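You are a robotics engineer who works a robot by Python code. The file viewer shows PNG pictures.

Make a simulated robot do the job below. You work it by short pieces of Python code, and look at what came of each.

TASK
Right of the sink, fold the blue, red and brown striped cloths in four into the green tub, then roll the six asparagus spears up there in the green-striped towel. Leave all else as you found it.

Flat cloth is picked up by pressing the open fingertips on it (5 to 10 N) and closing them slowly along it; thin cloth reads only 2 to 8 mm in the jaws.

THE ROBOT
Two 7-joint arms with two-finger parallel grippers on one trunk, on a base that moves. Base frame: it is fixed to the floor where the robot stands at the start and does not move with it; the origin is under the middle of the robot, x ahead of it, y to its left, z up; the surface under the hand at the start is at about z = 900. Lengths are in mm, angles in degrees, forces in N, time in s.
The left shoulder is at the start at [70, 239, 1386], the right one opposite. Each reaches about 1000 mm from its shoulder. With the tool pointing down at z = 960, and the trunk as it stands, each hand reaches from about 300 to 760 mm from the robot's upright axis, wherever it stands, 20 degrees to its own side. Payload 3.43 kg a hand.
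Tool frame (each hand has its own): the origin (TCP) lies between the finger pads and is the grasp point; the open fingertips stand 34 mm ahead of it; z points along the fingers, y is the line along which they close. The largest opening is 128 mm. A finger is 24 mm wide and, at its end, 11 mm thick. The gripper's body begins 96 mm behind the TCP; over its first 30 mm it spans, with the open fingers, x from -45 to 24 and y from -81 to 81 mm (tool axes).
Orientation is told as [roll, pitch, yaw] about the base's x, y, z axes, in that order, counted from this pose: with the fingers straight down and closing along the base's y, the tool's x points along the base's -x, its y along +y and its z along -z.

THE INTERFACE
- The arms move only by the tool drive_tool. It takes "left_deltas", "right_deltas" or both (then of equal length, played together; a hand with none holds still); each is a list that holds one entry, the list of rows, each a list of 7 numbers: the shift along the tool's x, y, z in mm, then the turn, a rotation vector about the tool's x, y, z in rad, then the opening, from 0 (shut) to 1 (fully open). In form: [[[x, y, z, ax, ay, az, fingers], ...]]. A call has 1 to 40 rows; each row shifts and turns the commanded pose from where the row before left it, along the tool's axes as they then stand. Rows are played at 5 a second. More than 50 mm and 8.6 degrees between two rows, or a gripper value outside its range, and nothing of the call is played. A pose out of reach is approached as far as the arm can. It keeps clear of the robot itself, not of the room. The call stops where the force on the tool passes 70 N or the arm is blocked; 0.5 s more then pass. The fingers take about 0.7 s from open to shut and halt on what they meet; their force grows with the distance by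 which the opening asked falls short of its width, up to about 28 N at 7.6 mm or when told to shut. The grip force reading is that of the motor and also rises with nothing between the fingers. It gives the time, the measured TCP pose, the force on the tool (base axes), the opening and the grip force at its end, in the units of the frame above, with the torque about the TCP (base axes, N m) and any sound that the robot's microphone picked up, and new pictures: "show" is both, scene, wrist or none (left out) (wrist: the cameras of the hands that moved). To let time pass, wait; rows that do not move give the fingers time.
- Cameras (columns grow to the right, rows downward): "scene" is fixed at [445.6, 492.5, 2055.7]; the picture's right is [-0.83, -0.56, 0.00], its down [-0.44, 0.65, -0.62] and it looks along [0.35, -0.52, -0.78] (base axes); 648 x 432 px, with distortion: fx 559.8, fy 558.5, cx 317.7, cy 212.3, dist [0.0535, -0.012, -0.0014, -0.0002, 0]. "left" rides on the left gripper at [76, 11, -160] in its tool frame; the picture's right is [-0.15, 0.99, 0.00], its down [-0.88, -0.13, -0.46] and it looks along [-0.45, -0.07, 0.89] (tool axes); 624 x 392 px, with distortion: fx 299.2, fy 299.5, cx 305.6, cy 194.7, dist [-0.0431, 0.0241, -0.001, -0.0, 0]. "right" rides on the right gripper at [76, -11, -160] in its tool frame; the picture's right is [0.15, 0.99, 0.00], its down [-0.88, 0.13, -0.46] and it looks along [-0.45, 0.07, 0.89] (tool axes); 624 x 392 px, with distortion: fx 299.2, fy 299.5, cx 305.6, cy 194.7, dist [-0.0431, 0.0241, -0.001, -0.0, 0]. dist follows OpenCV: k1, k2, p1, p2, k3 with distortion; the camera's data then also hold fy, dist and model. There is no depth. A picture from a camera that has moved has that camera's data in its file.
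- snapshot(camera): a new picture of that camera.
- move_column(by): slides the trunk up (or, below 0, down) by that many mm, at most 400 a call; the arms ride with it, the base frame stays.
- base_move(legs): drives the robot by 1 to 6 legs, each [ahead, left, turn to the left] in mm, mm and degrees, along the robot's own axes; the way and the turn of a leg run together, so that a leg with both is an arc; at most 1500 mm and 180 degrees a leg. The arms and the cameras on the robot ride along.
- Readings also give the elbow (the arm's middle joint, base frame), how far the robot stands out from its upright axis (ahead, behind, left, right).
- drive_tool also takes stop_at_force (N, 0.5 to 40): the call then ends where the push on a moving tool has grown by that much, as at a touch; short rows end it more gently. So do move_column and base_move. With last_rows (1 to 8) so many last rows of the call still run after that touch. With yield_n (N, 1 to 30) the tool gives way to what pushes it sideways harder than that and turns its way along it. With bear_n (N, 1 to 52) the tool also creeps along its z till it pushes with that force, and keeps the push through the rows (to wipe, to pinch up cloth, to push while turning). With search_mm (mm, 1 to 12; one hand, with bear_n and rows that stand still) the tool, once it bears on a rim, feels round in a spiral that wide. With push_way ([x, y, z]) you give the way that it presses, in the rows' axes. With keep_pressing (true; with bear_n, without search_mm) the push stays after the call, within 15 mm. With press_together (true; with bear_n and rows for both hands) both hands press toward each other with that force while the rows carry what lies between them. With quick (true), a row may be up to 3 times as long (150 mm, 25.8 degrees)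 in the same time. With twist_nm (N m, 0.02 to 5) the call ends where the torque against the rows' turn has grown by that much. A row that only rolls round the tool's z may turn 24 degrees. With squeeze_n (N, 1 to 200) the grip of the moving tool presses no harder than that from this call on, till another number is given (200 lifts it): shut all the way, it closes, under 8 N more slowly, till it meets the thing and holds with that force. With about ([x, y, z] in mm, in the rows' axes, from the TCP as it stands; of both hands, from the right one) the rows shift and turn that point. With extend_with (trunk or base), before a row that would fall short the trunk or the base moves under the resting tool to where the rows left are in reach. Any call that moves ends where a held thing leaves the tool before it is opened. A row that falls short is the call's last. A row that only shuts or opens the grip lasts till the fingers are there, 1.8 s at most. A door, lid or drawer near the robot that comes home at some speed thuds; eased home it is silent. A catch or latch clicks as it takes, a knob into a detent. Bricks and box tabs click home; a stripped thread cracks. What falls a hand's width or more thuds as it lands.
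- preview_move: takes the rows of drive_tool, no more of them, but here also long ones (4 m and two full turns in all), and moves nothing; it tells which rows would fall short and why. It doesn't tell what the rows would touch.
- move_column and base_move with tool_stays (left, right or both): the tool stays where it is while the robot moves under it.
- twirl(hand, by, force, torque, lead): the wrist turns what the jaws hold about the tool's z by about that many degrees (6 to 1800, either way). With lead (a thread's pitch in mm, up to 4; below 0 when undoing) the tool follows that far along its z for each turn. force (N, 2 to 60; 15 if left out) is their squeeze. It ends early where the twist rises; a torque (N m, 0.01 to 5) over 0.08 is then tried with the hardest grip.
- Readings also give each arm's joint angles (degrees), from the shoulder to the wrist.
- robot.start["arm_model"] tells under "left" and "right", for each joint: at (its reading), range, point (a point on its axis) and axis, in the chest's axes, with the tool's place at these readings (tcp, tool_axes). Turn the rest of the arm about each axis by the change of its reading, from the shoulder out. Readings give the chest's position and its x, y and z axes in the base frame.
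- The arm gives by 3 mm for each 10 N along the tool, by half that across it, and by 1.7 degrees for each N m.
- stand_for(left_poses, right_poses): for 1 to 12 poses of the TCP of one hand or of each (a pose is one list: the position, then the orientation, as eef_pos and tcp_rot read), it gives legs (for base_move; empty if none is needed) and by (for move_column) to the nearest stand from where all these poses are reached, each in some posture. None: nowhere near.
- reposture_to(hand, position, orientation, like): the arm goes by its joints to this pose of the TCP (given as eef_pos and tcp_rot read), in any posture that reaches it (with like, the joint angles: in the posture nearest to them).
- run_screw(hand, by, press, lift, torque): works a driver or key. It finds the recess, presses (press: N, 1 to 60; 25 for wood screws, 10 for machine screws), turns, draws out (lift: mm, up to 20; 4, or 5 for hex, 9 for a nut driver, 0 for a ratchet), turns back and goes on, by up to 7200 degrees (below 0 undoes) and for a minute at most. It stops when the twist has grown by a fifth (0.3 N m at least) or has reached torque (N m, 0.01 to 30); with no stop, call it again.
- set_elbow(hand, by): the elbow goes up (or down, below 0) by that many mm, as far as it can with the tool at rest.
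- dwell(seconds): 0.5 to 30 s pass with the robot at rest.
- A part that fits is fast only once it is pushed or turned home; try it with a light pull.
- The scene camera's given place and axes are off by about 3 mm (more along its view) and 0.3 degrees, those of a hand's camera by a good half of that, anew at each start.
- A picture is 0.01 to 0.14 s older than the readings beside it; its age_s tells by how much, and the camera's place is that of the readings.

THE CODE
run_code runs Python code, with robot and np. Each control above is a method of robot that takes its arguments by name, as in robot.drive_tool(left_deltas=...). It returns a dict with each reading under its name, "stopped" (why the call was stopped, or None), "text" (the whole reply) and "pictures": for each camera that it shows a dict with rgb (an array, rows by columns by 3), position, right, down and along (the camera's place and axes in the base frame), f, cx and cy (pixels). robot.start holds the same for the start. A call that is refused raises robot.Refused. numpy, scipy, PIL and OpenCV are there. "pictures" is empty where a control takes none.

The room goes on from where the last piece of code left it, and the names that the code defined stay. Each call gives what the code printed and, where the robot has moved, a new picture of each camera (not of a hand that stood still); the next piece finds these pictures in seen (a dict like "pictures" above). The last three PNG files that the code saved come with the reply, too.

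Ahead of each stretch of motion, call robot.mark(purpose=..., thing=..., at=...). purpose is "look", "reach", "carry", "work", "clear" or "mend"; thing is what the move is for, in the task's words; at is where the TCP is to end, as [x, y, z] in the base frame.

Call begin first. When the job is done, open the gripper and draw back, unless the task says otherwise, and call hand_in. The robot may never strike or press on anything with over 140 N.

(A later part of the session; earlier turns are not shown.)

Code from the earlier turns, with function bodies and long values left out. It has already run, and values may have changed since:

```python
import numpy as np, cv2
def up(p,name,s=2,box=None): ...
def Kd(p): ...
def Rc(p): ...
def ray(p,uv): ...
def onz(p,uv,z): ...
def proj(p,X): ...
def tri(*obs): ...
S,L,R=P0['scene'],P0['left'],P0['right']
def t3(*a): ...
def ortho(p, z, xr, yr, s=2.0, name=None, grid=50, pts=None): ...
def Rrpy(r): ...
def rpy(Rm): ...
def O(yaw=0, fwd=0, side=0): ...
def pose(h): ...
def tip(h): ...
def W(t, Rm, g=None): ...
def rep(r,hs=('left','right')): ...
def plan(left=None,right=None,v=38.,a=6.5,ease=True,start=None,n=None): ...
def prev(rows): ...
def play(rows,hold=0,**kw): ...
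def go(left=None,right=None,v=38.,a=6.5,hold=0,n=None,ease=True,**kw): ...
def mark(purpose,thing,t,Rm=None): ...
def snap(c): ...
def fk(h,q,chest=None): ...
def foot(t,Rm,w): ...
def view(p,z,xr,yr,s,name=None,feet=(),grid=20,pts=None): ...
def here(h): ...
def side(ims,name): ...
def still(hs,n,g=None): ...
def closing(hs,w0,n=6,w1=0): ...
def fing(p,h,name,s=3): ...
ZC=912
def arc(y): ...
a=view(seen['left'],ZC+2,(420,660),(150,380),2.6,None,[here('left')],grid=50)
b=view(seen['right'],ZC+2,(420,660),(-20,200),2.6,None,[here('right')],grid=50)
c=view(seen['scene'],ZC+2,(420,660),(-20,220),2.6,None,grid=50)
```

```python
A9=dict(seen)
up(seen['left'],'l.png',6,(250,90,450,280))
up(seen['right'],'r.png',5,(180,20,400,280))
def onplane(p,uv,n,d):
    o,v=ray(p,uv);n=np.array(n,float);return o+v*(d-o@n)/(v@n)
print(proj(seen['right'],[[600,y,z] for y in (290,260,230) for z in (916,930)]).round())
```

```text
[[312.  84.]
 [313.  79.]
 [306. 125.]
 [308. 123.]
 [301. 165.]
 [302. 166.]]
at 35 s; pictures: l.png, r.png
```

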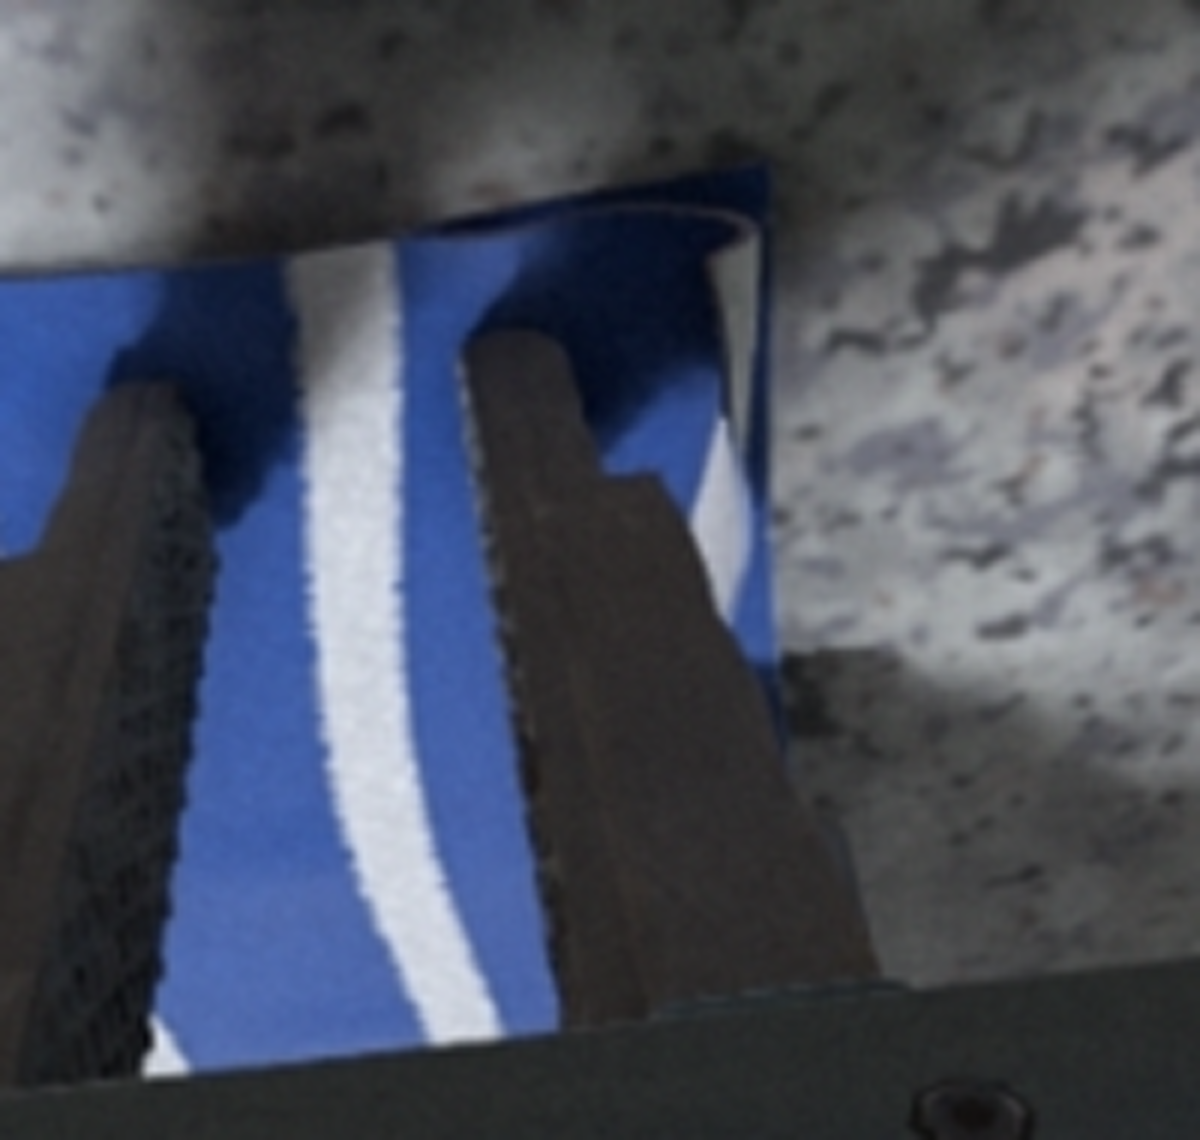

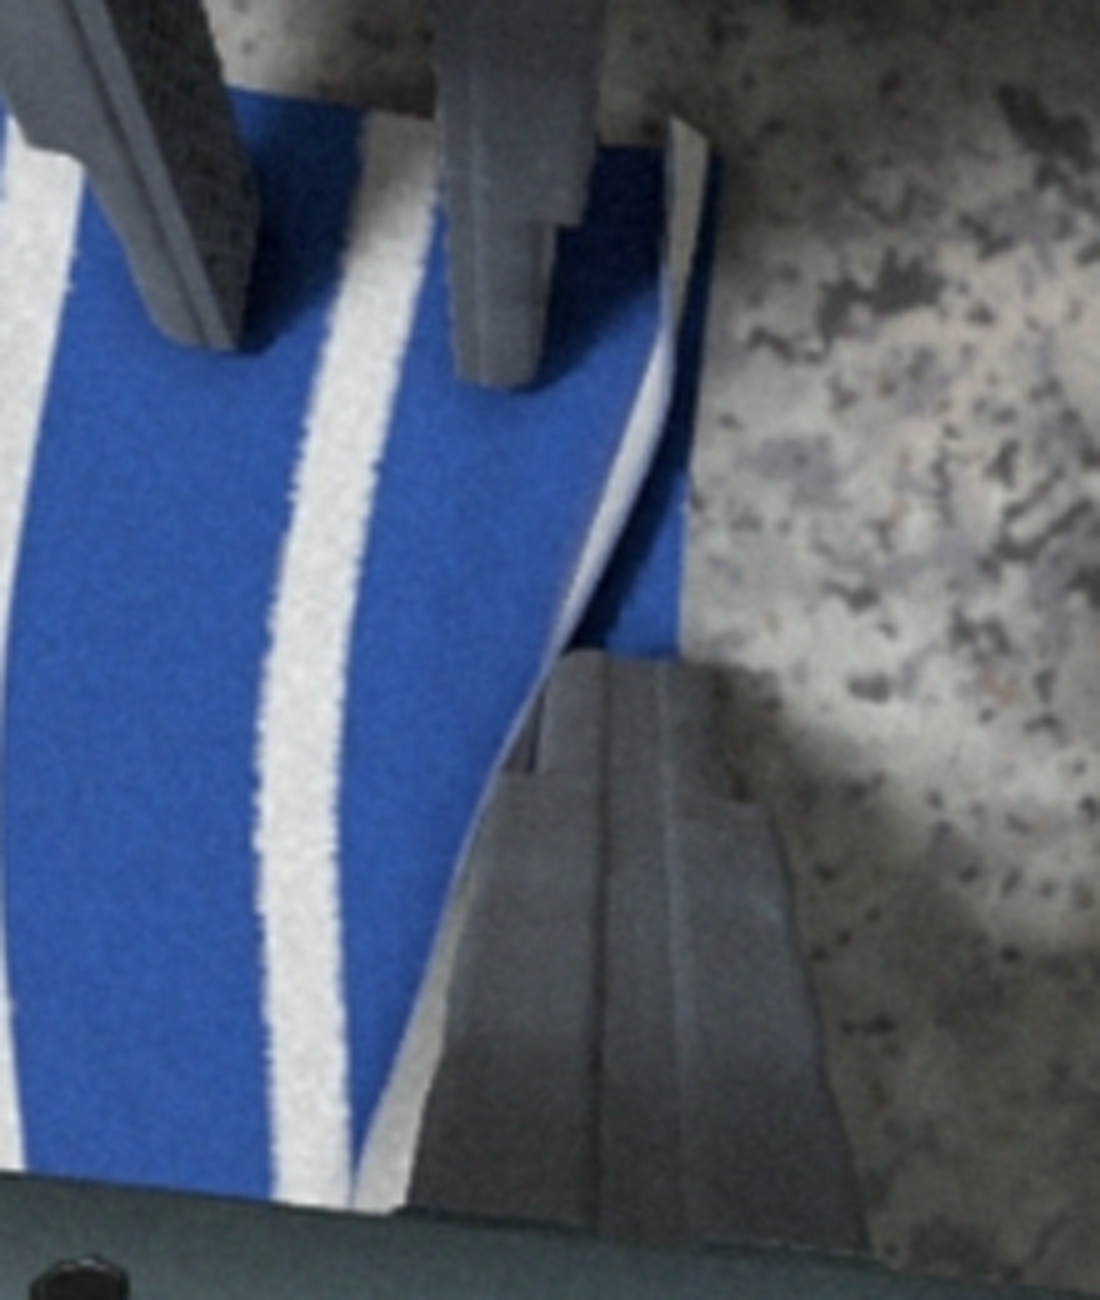

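```python
Q=O(-90,0,20)
mark('mend','blue striped cloth',(614,20,924),Q)
r=go(None,[W((598,228,955),Q,0),W((566,222,953),Q,0),W((565,218,925),Q,0),W((596,190,924),Q,0),W((602,120,924),Q,0),W((613,25,924),Q,0)],v=[14,16,14,10,14,14])
```

```text
t 40.5 stopped: None
  right tip [613.6  24.8 922.7] rpy [0.0, 20.3, -90.1] F [1.0, -0.7, -0.4] w 0.0 gf 22.0 q [85, 18, -117, 87, -85, 43, -24] elb [485.0, -340.0, 1339.0]
  | right joints allow a turn about the tool's z of: [220.0, -140.0]
at 40 s; pictures: scene, right
```

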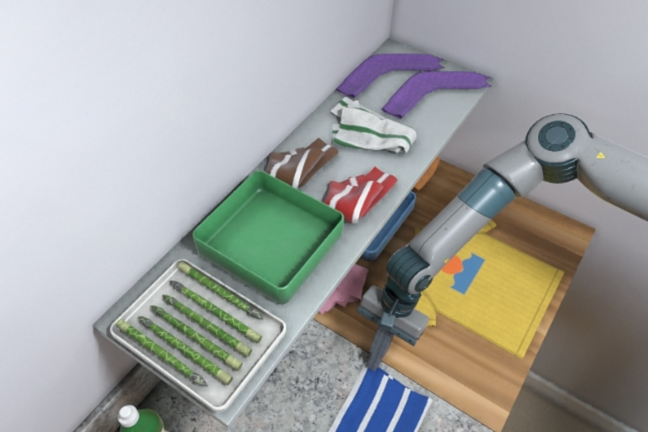

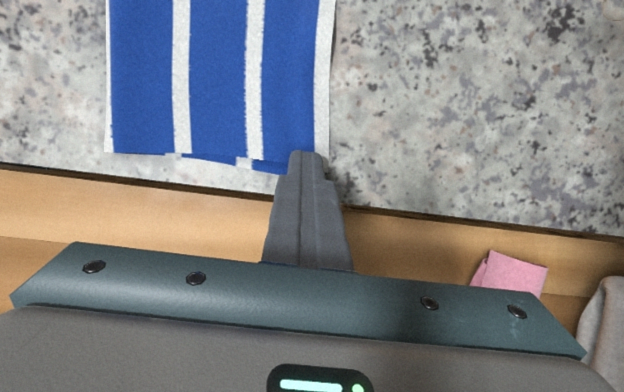

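```python
mark('reach','blue striped cloth',(540,165,985))
r=go([W((560,300,950),O(-90,0,-15),40),W((540,420,1090),O(-90,0,-25),90)],
     [W((608,30,950),O(-80,0,16),10),W((540,165,985),O(0),44)],v=[20,35])
```

```text
t 44.6 stopped: None
  left tip [ 539.6  421.7 1087. ] rpy [0.0, -25.3, -89.9] F [0.6, -0.1, -1.8] w 91.0 gf 0.0 q [86, 74, -93, 99, 111, -73, -70] elb [217.0, 643.0, 1376.0]
  right tip [539.2 165.2 984.6] rpy [-0.1, 0.1, 0.0] F [-0.4, 0.1, 0.2] w 42.9 gf 0.1 q [92, -9, -115, 81, -83, 66, -92] elb [489.0, -145.0, 1392.0]
  | left joints allow a turn about the tool's z of: [100.0, -240.0]
  | right joints allow a turn about the tool's z of: [280.0, -70.0]
at 45 s; pictures: scene, right, left
```

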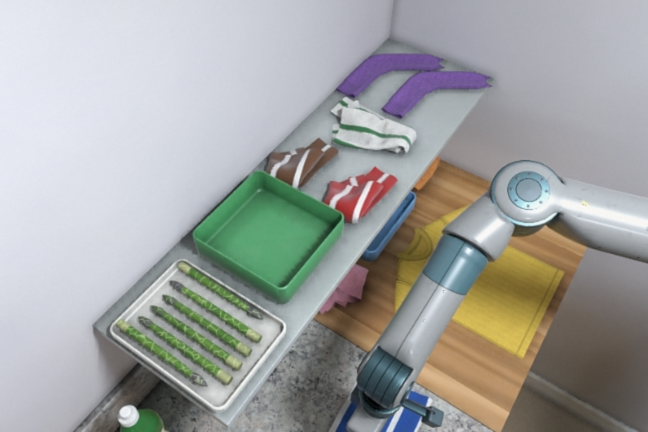

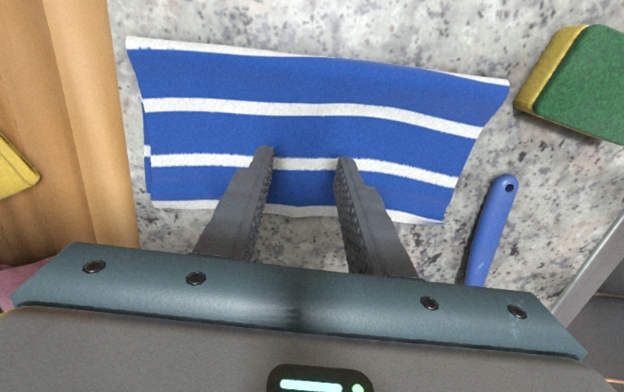

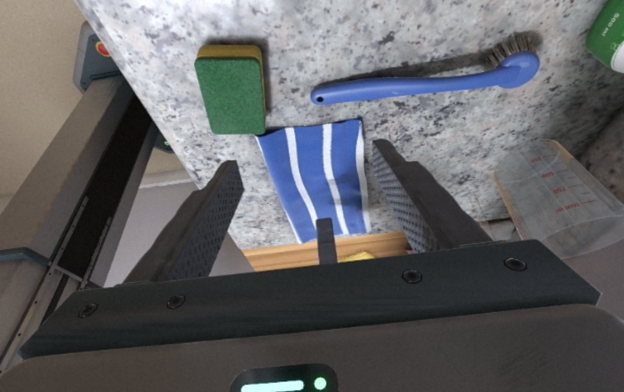

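```python
A10=dict(seen)
a=view(seen['right'],914,(420,660),(-20,360),2.5,None,[here('right')],grid=50)
b=view(seen['left'],914,(420,660),(-20,360),2.5,None,[here('right')],grid=50)
side([a,b],'a.png')
up(S,'s.png',8,(180,160,355,315))
# tub rim, seen in the scene picture, for a few rim heights
for z in (1270,1280,1290):
    ortho(S,z,(720,1020),(-120,200),2,None)
side([ortho(S,z,(720,1020),(-120,180),2,None) for z in (1218,1280)],'b.png')
```

```text
at 45 s; pictures: a.png, s.png, b.png
```

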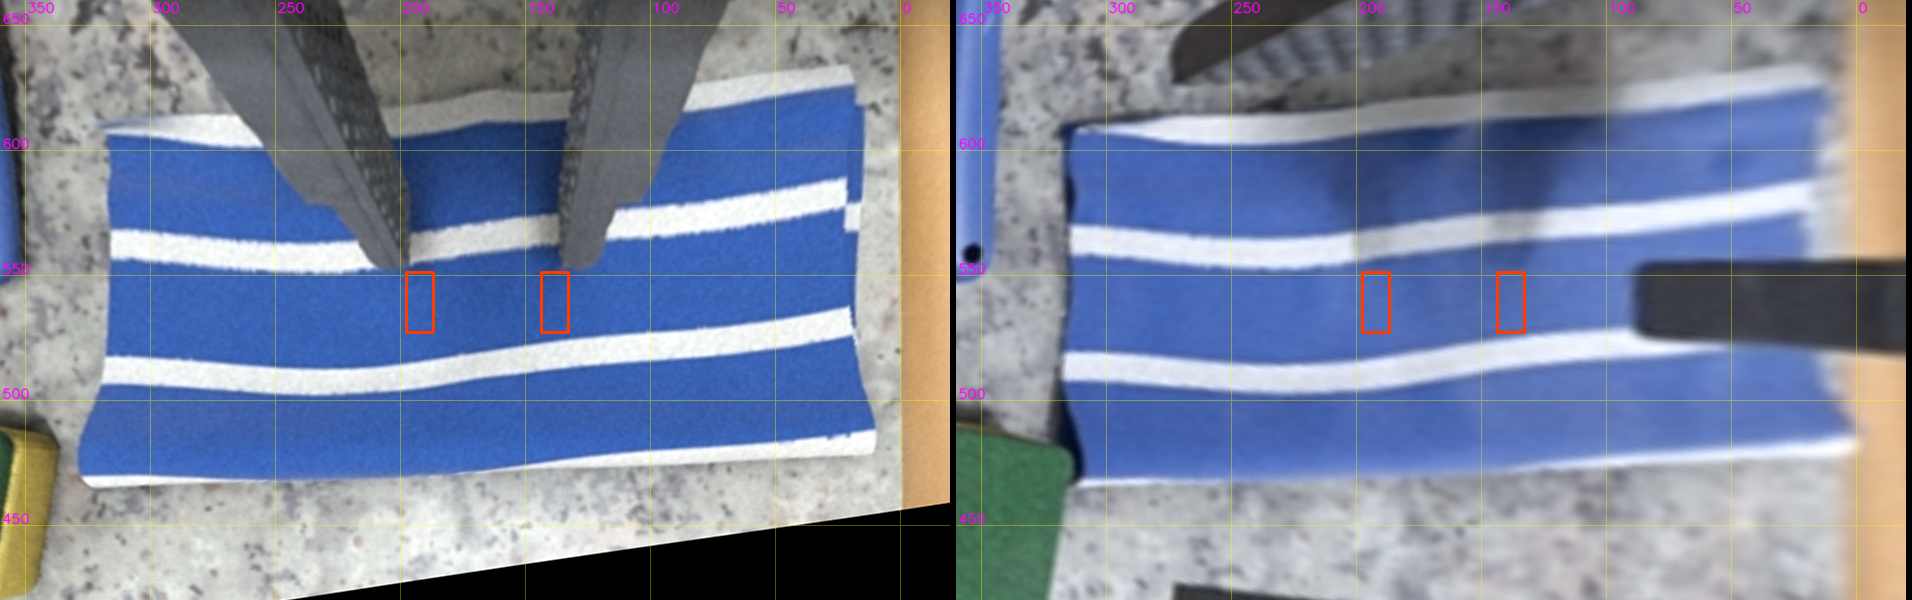

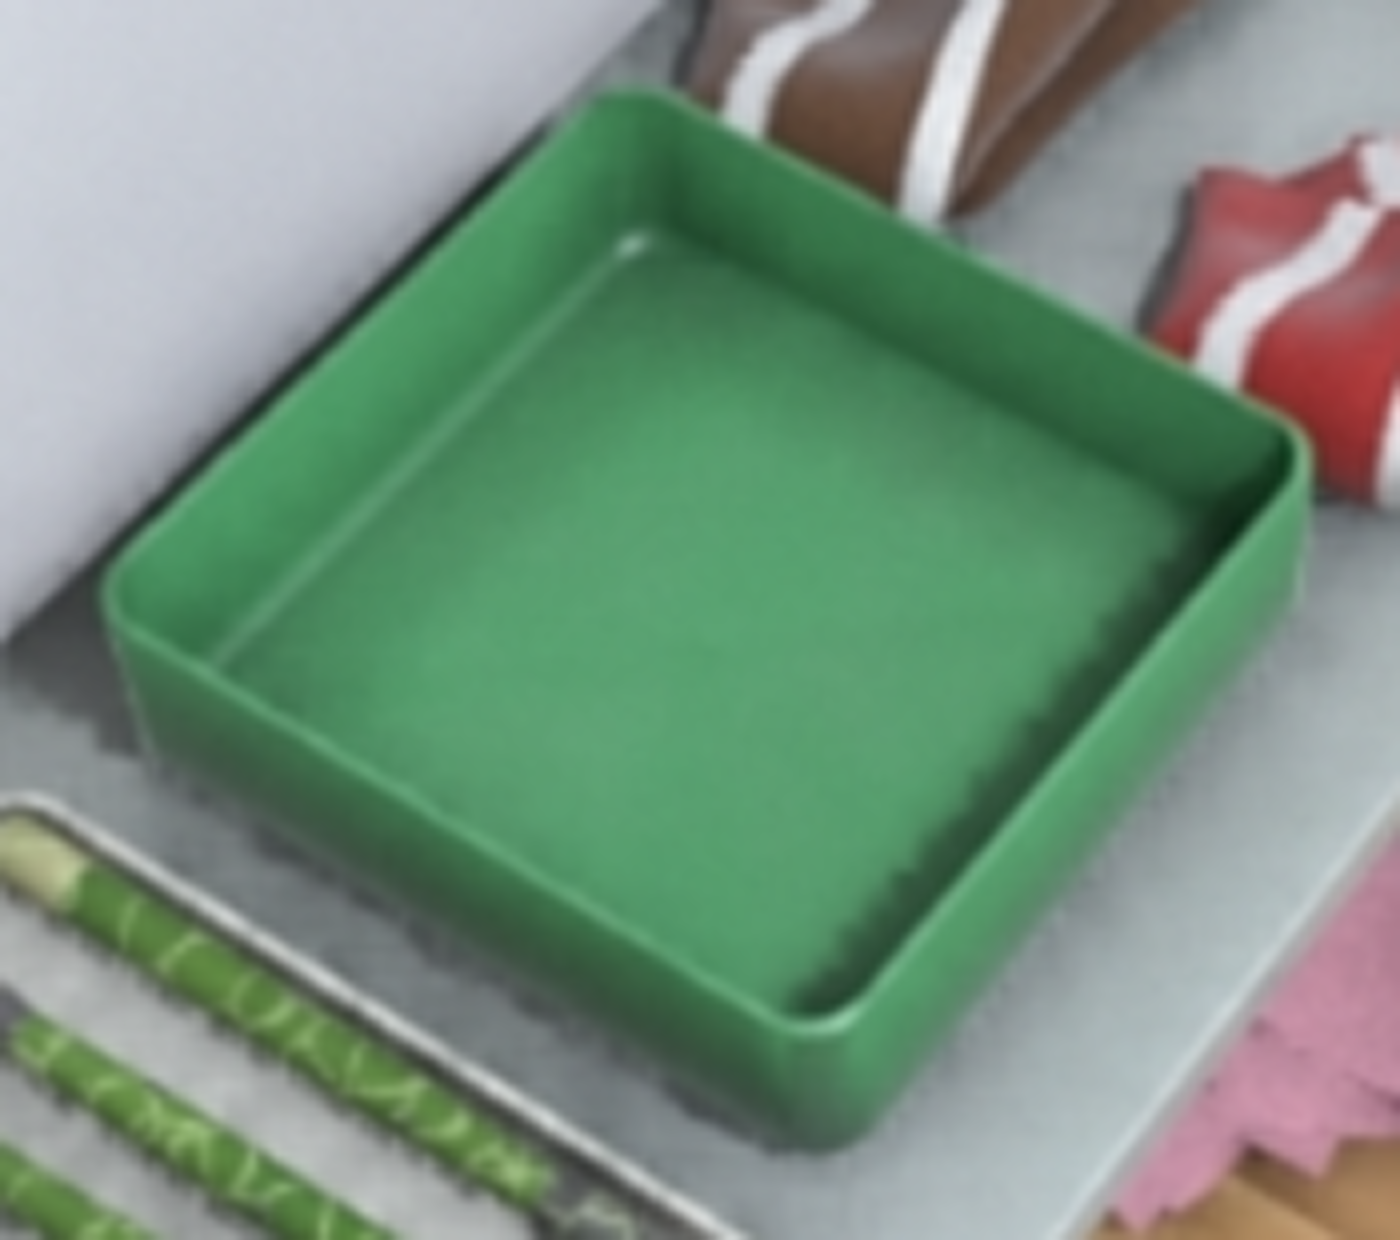

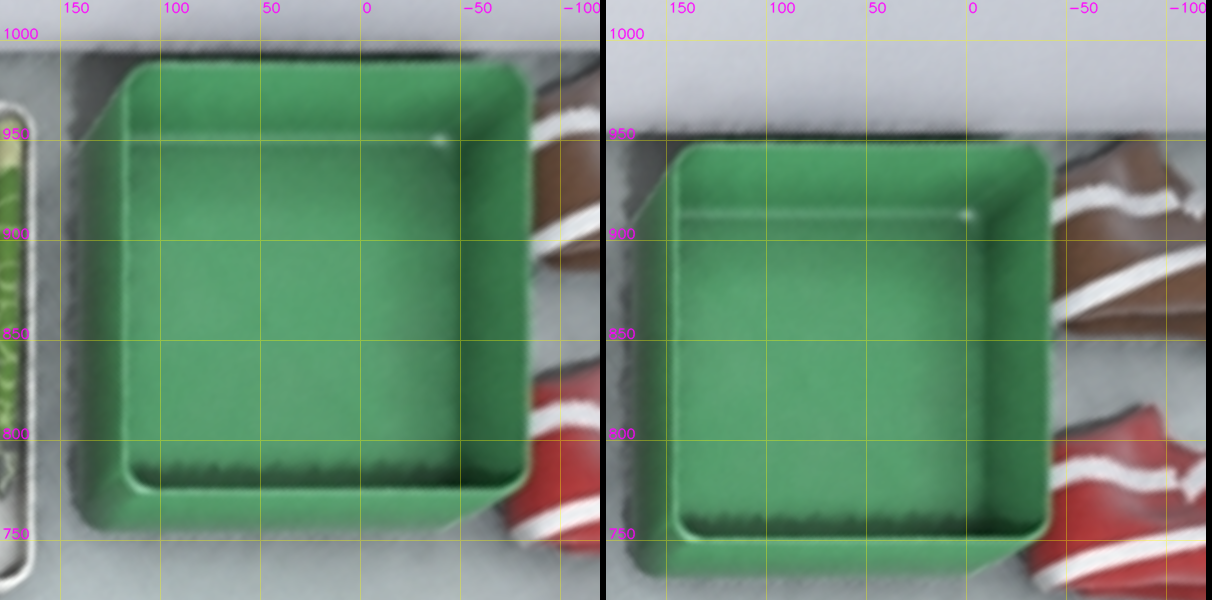

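```python
mark('reach','blue striped cloth',(543,166,918))
r=go(None,[W((543,166,920),O(3),44)],v=22)
mark('work','blue striped cloth',(543,166,917))
z=[0,0,0,0,0,0]
r=play({'right':[z+[44/128]]*3+[z+[g/128] for g in (34,24,14,0)]+[z+[0]]},bear_n=7)
```

```text
t 46.0 stopped: None
  right tip [543.4 165.9 919.9] rpy [0.1, 0.0, 3.2] F [0.0, -0.5, 0.2] w 42.9 gf 0.2 q [86, -10, -118, 75, -87, 62, -97] elb [484.0, -135.0, 1345.0]
  | right joints allow a turn about the tool's z of: [280.0, -70.0]
t 48.1 stopped: None
  right tip [543.9 165.7 916.5] rpy [-0.2, 0.1, 3.3] F [0.2, -0.6, 6.8] w 2.9 gf 27.8 q [86, -10, -118, 75, -87, 63, -98] elb [484.0, -133.0, 1342.0]
  | left_mean force: [0.64, -0.03, -1.48]
  | right_mean force: [-0.05, -0.61, 5.94]
  | right joints allow a turn about the tool's z of: [270.0, -70.0]
at 48 s; pictures: scene, right
```

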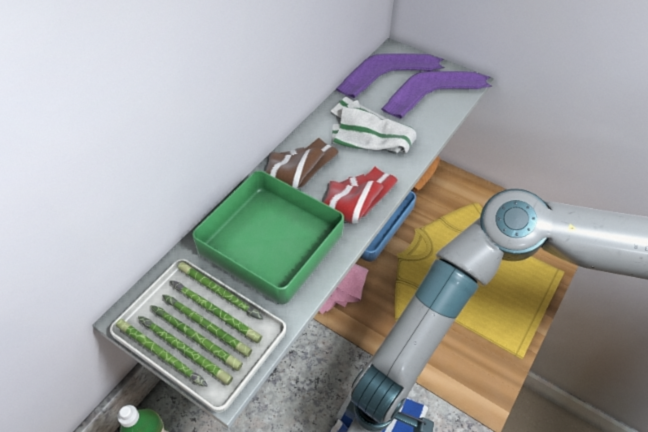

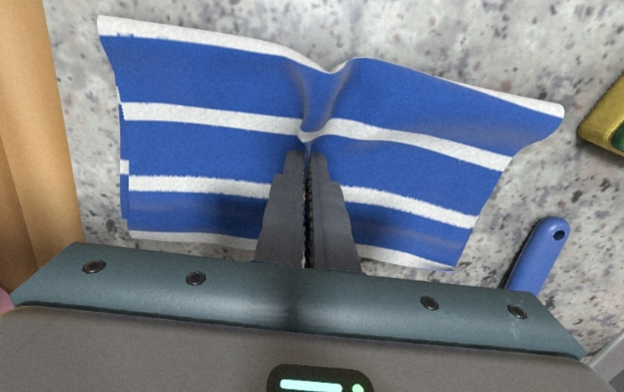

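```python
mark('work','blue striped cloth',(535,160,1100))
r=go(None,[W((535,160,1100),O(3),0)],v=22)
pl=snap('left'); up(pl,'l.png',3,(100,60,520,300))
```

```text
t 50.7 stopped: None
  right tip [ 534.   160.2 1097.3] rpy [-0.1, 0.0, 2.8] F [0.2, -0.3, -0.6] w 2.9 gf 28.1 q [102, -6, -108, 86, -77, 72, -95] elb [486.0, -165.0, 1464.0]
  | right joints allow a turn about the tool's z of: [260.0, -70.0]
at 51 s; pictures: scene, right, l.png
```

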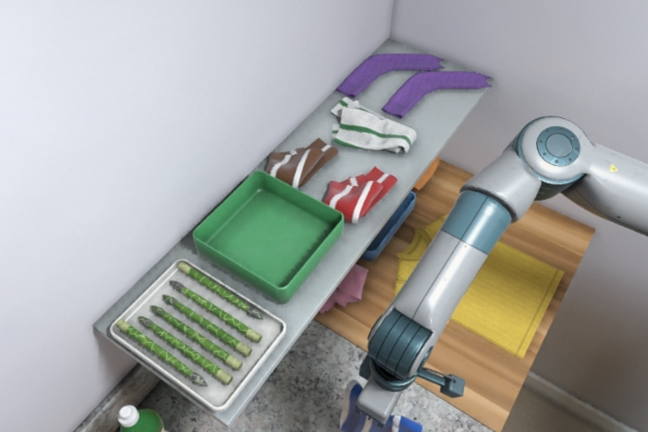

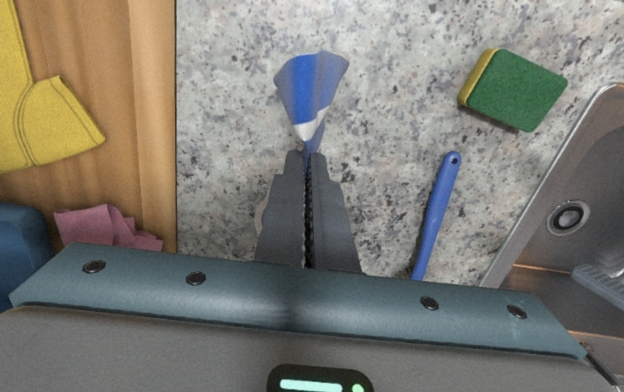

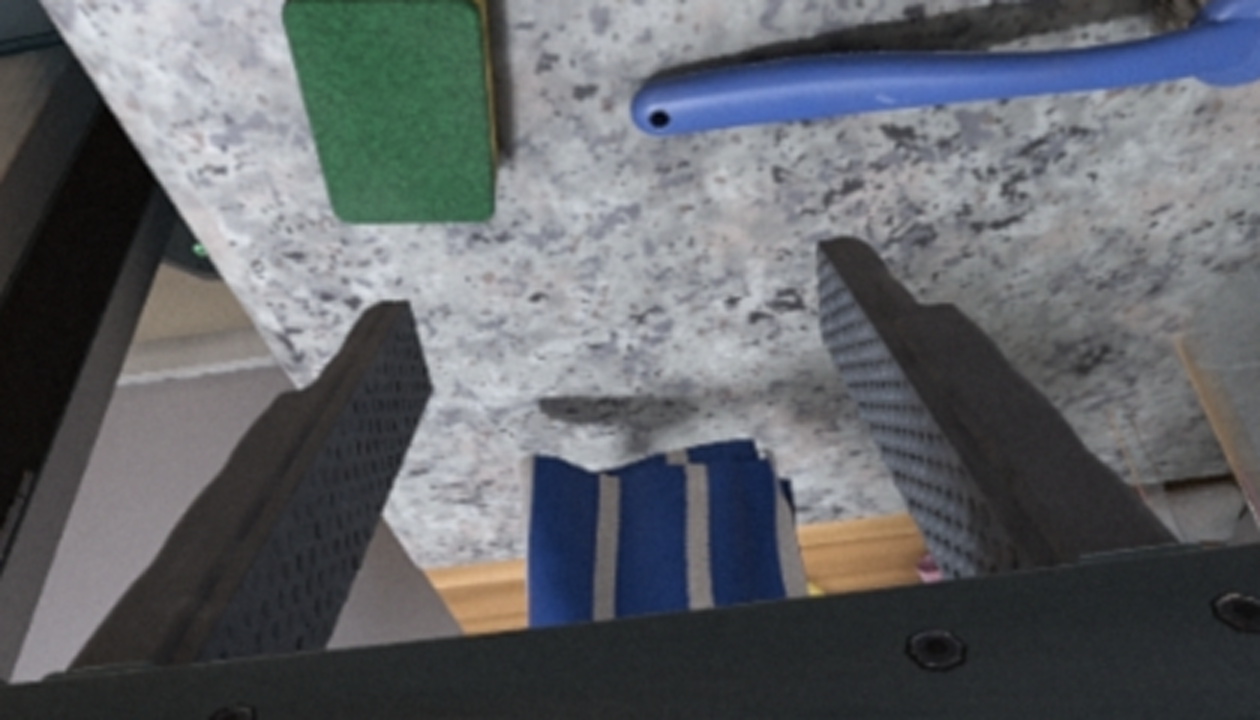

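```python
wp=[W((560,110,1290),O(-45,10),0),W((660,60,1440),O(-85,32),0),W((770,47,1448),O(-90,42),0),W((865,47,1425),O(-90,45),0)]
rows=plan(None,wp,v=32); prev(rows)
mark('carry','blue striped cloth',(865,47,1425),O(-90,45))
r=play(rows)
```

```text
rows 23 every row is in reach
t 59.4 stopped: None
  right tip [ 864.7   45.5 1424.6] rpy [45.1, 0.1, -89.9] F [-1.4, 1.1, -0.5] w 3.1 gf 28.0 q [123, 0, -115, 59, -88, 62, -28] elb [437.0, -207.0, 1609.0]
  | right joints allow a turn about the tool's z of: [200.0, -140.0]
at 60 s; pictures: scene, right
```

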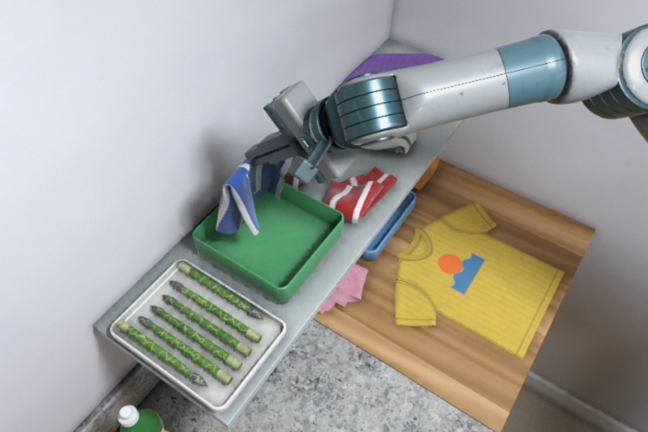

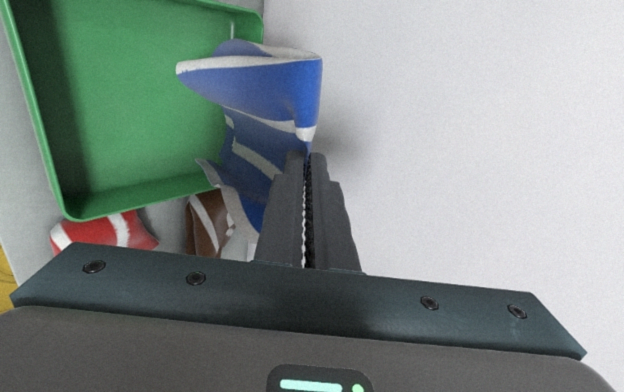

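```python
B1=dict(seen)
up(seen['right'],'r.png',4,(0,0,380,280))
up(seen['scene'],'s.png',7,(180,110,390,315))
side([ortho(seen['right'],z,(700,1020),(-150,180),2,None) for z in (1218,1272)],'b.png')
```

```text
at 60 s; pictures: r.png, s.png, b.png
```

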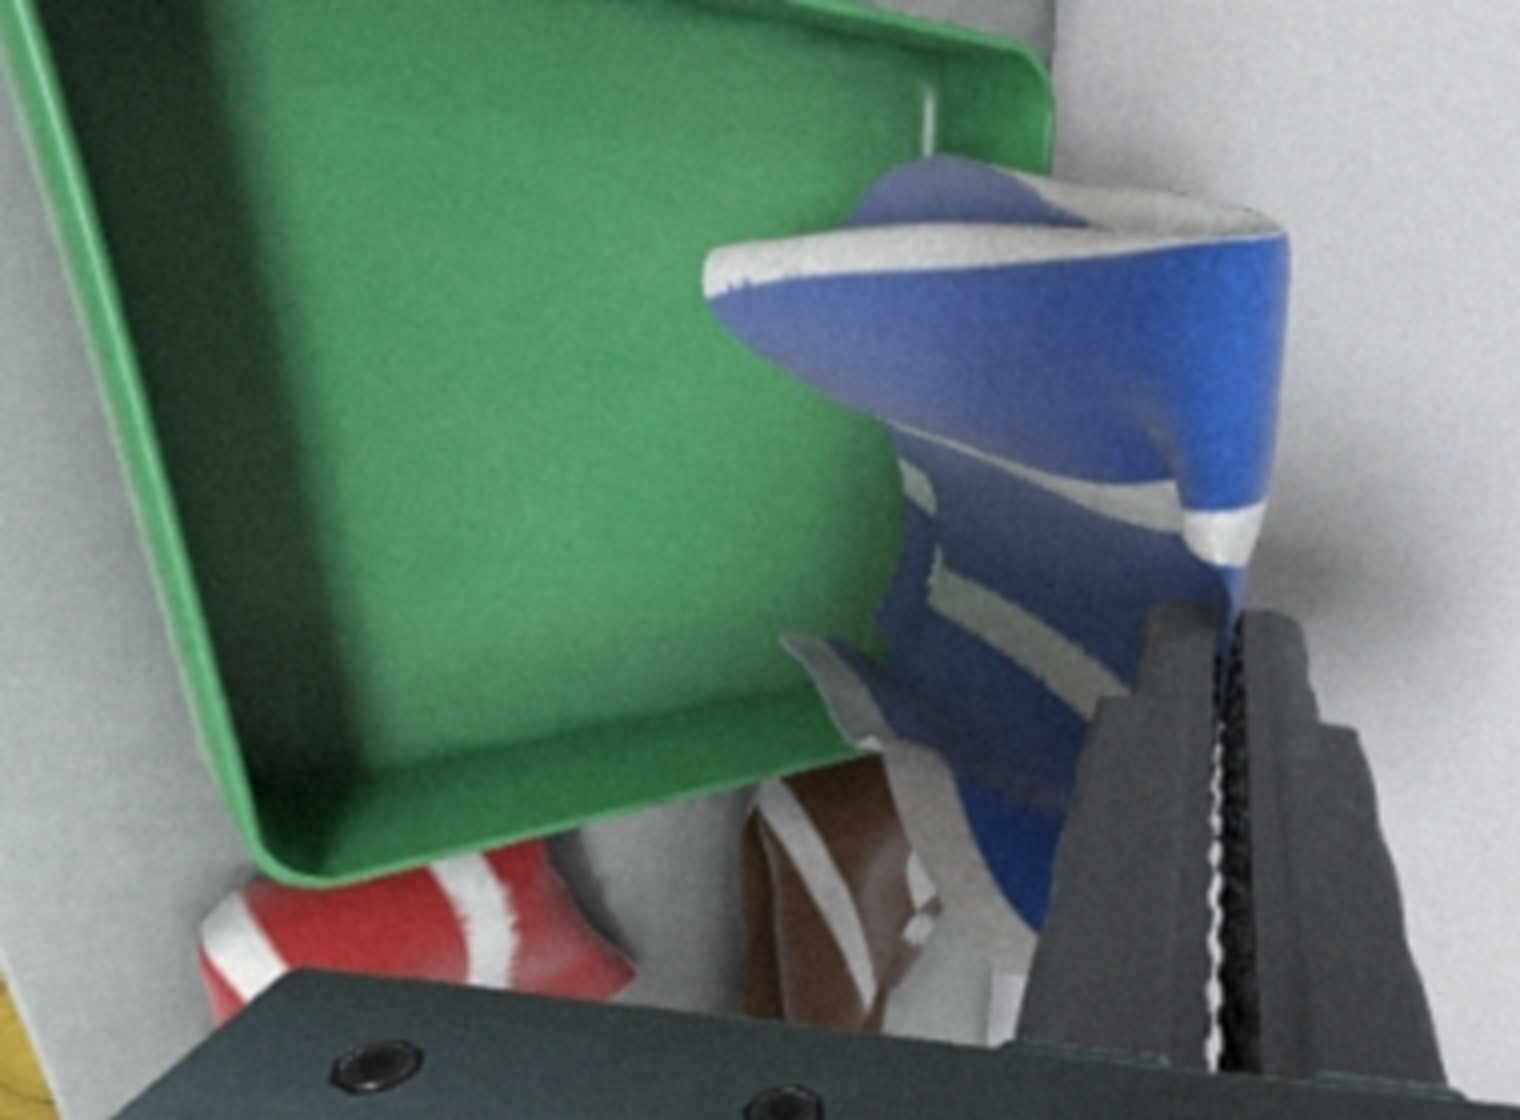

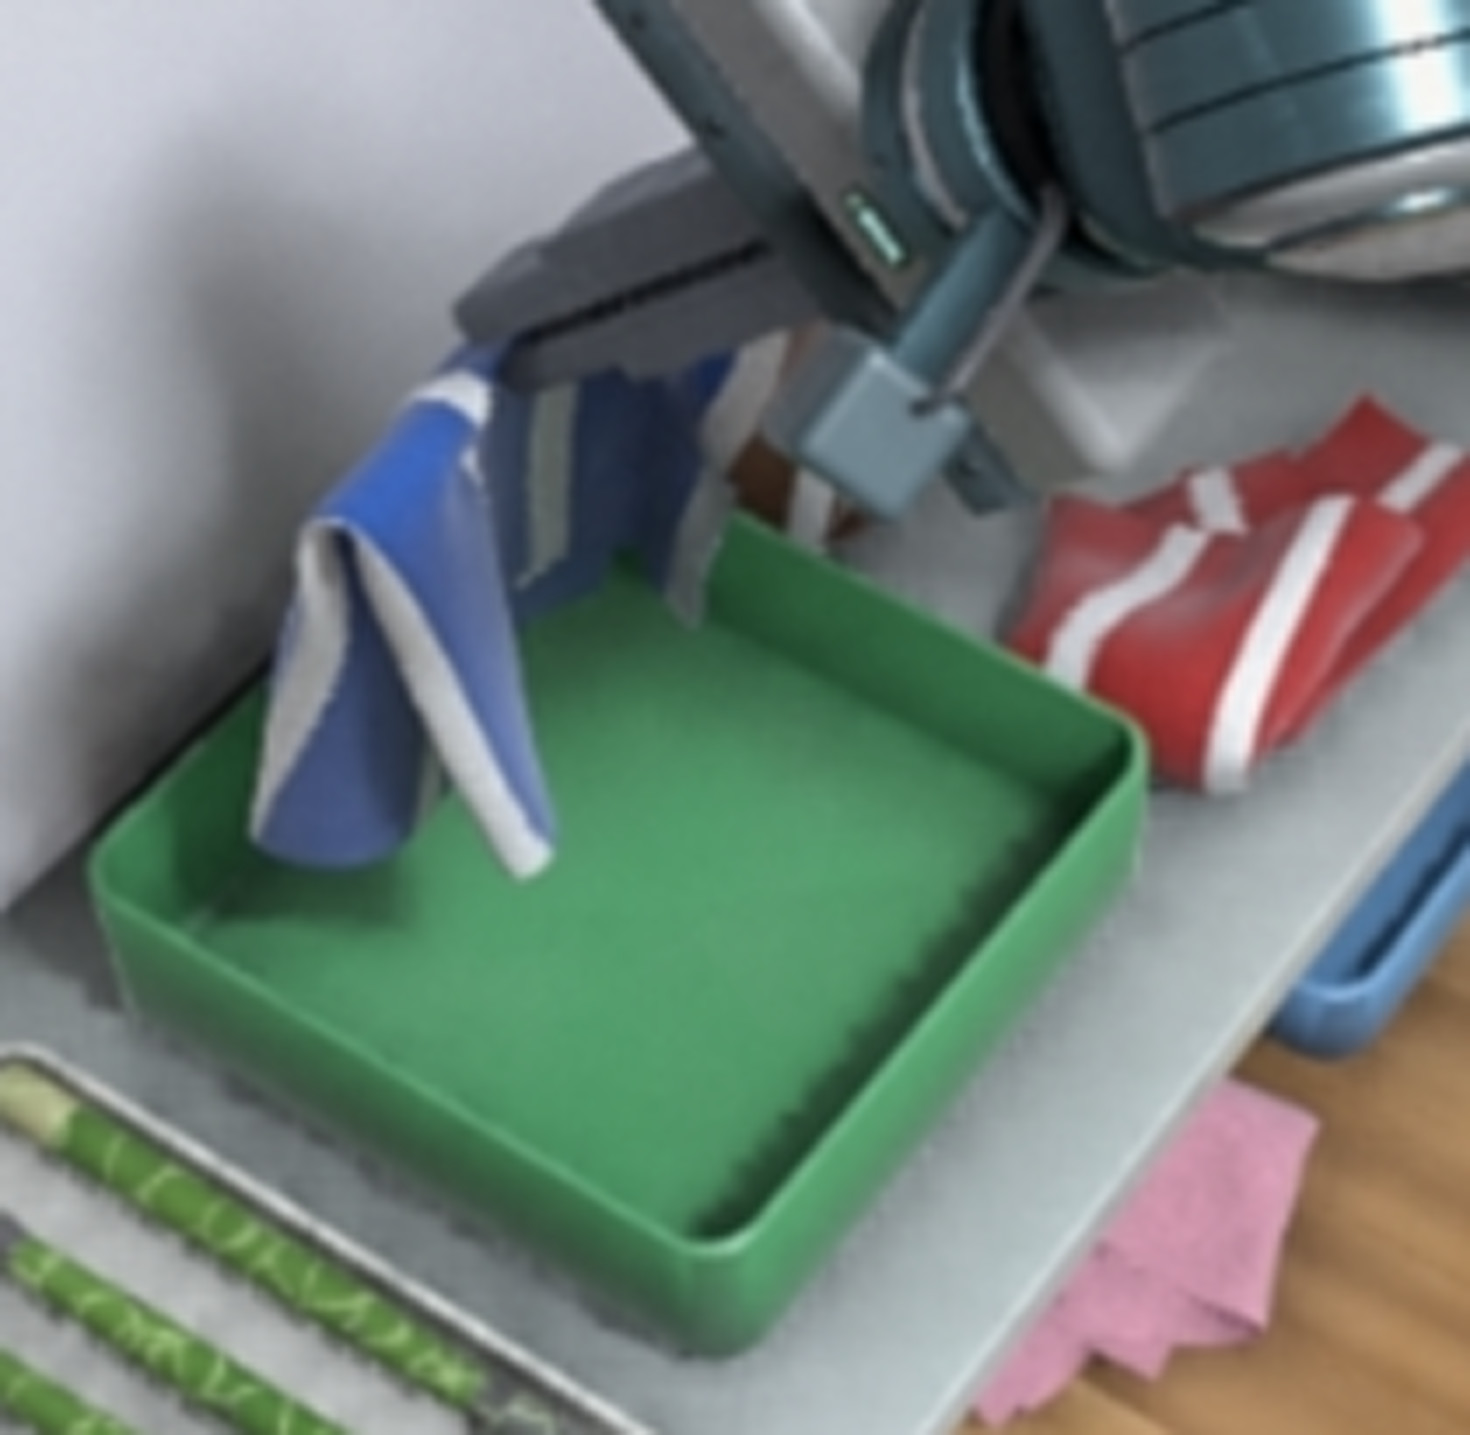

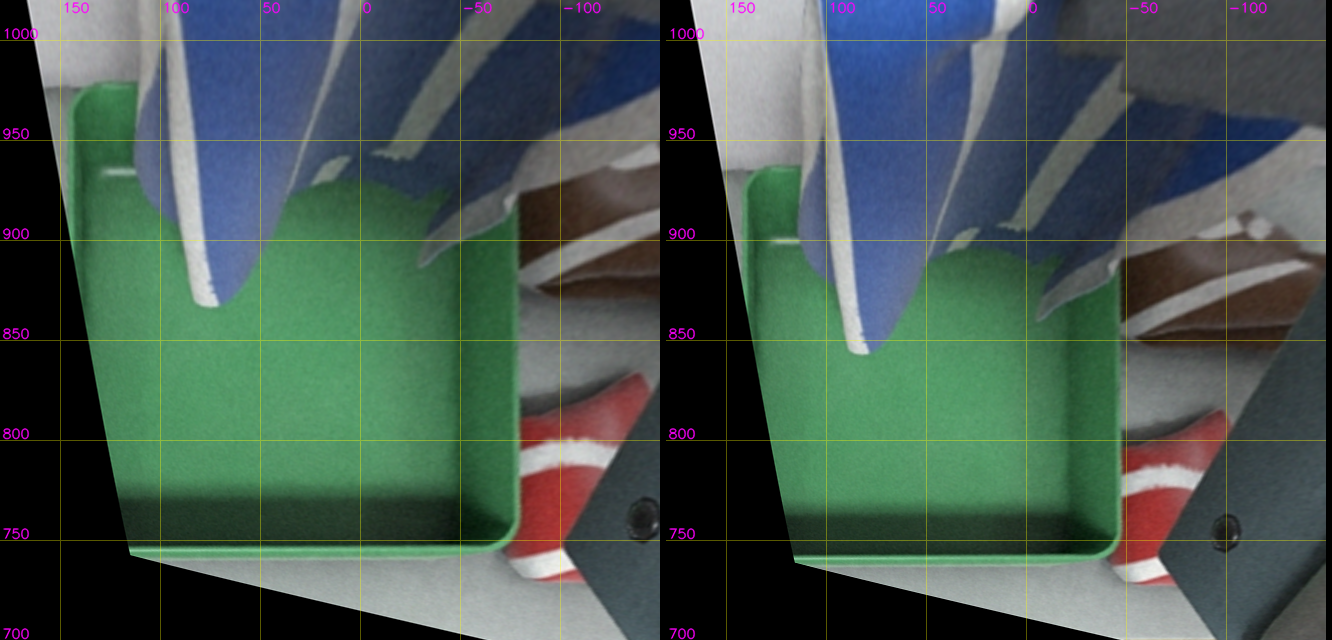

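```python
mark('carry','blue striped cloth',(795,47,1232),O(-90,20))
wp=[W((897,47,1390),O(-90,48),0),W((928,47,1360),O(-90,50),0),W((903,47,1345),O(-90,48),0),W((868,47,1322),O(-90,42),0)]
r=go(None,wp,v=14)
```

```text
t 63.3 stopped: None
  right tip [ 867.    47.4 1322.3] rpy [42.1, 0.2, -89.9] F [-0.7, 1.3, -0.3] w 3.1 gf 28.0 q [117, 0, -118, 64, -93, 58, -22] elb [460.0, -211.0, 1566.0]
  | right joints allow a turn about the tool's z of: [190.0, -150.0]
at 63 s; pictures: scene, right
```

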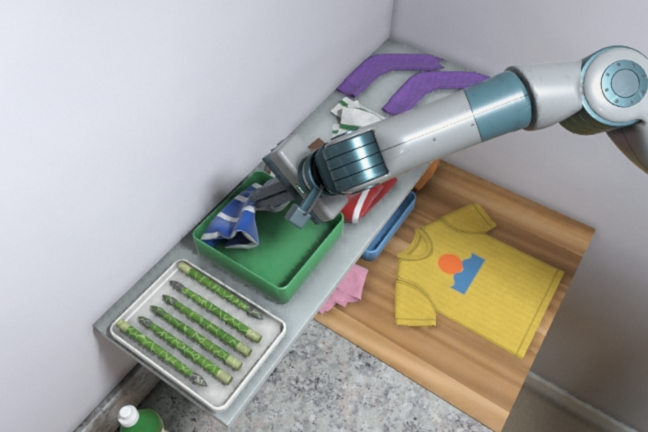

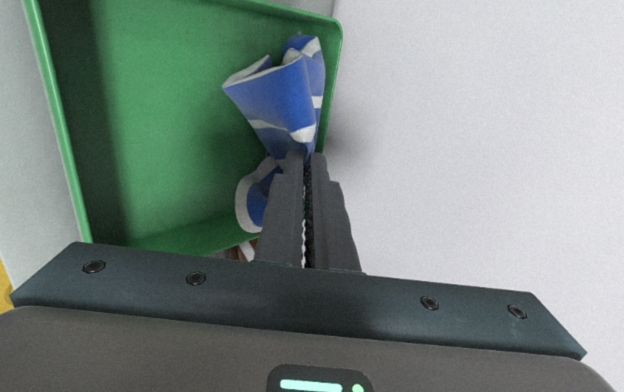

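```python
up(seen['right'],'r.png',5,(150,0,380,270))
up(seen['scene'],'s.png',8,(180,160,355,315))
```

```text
at 63 s; pictures: r.png, s.png
```

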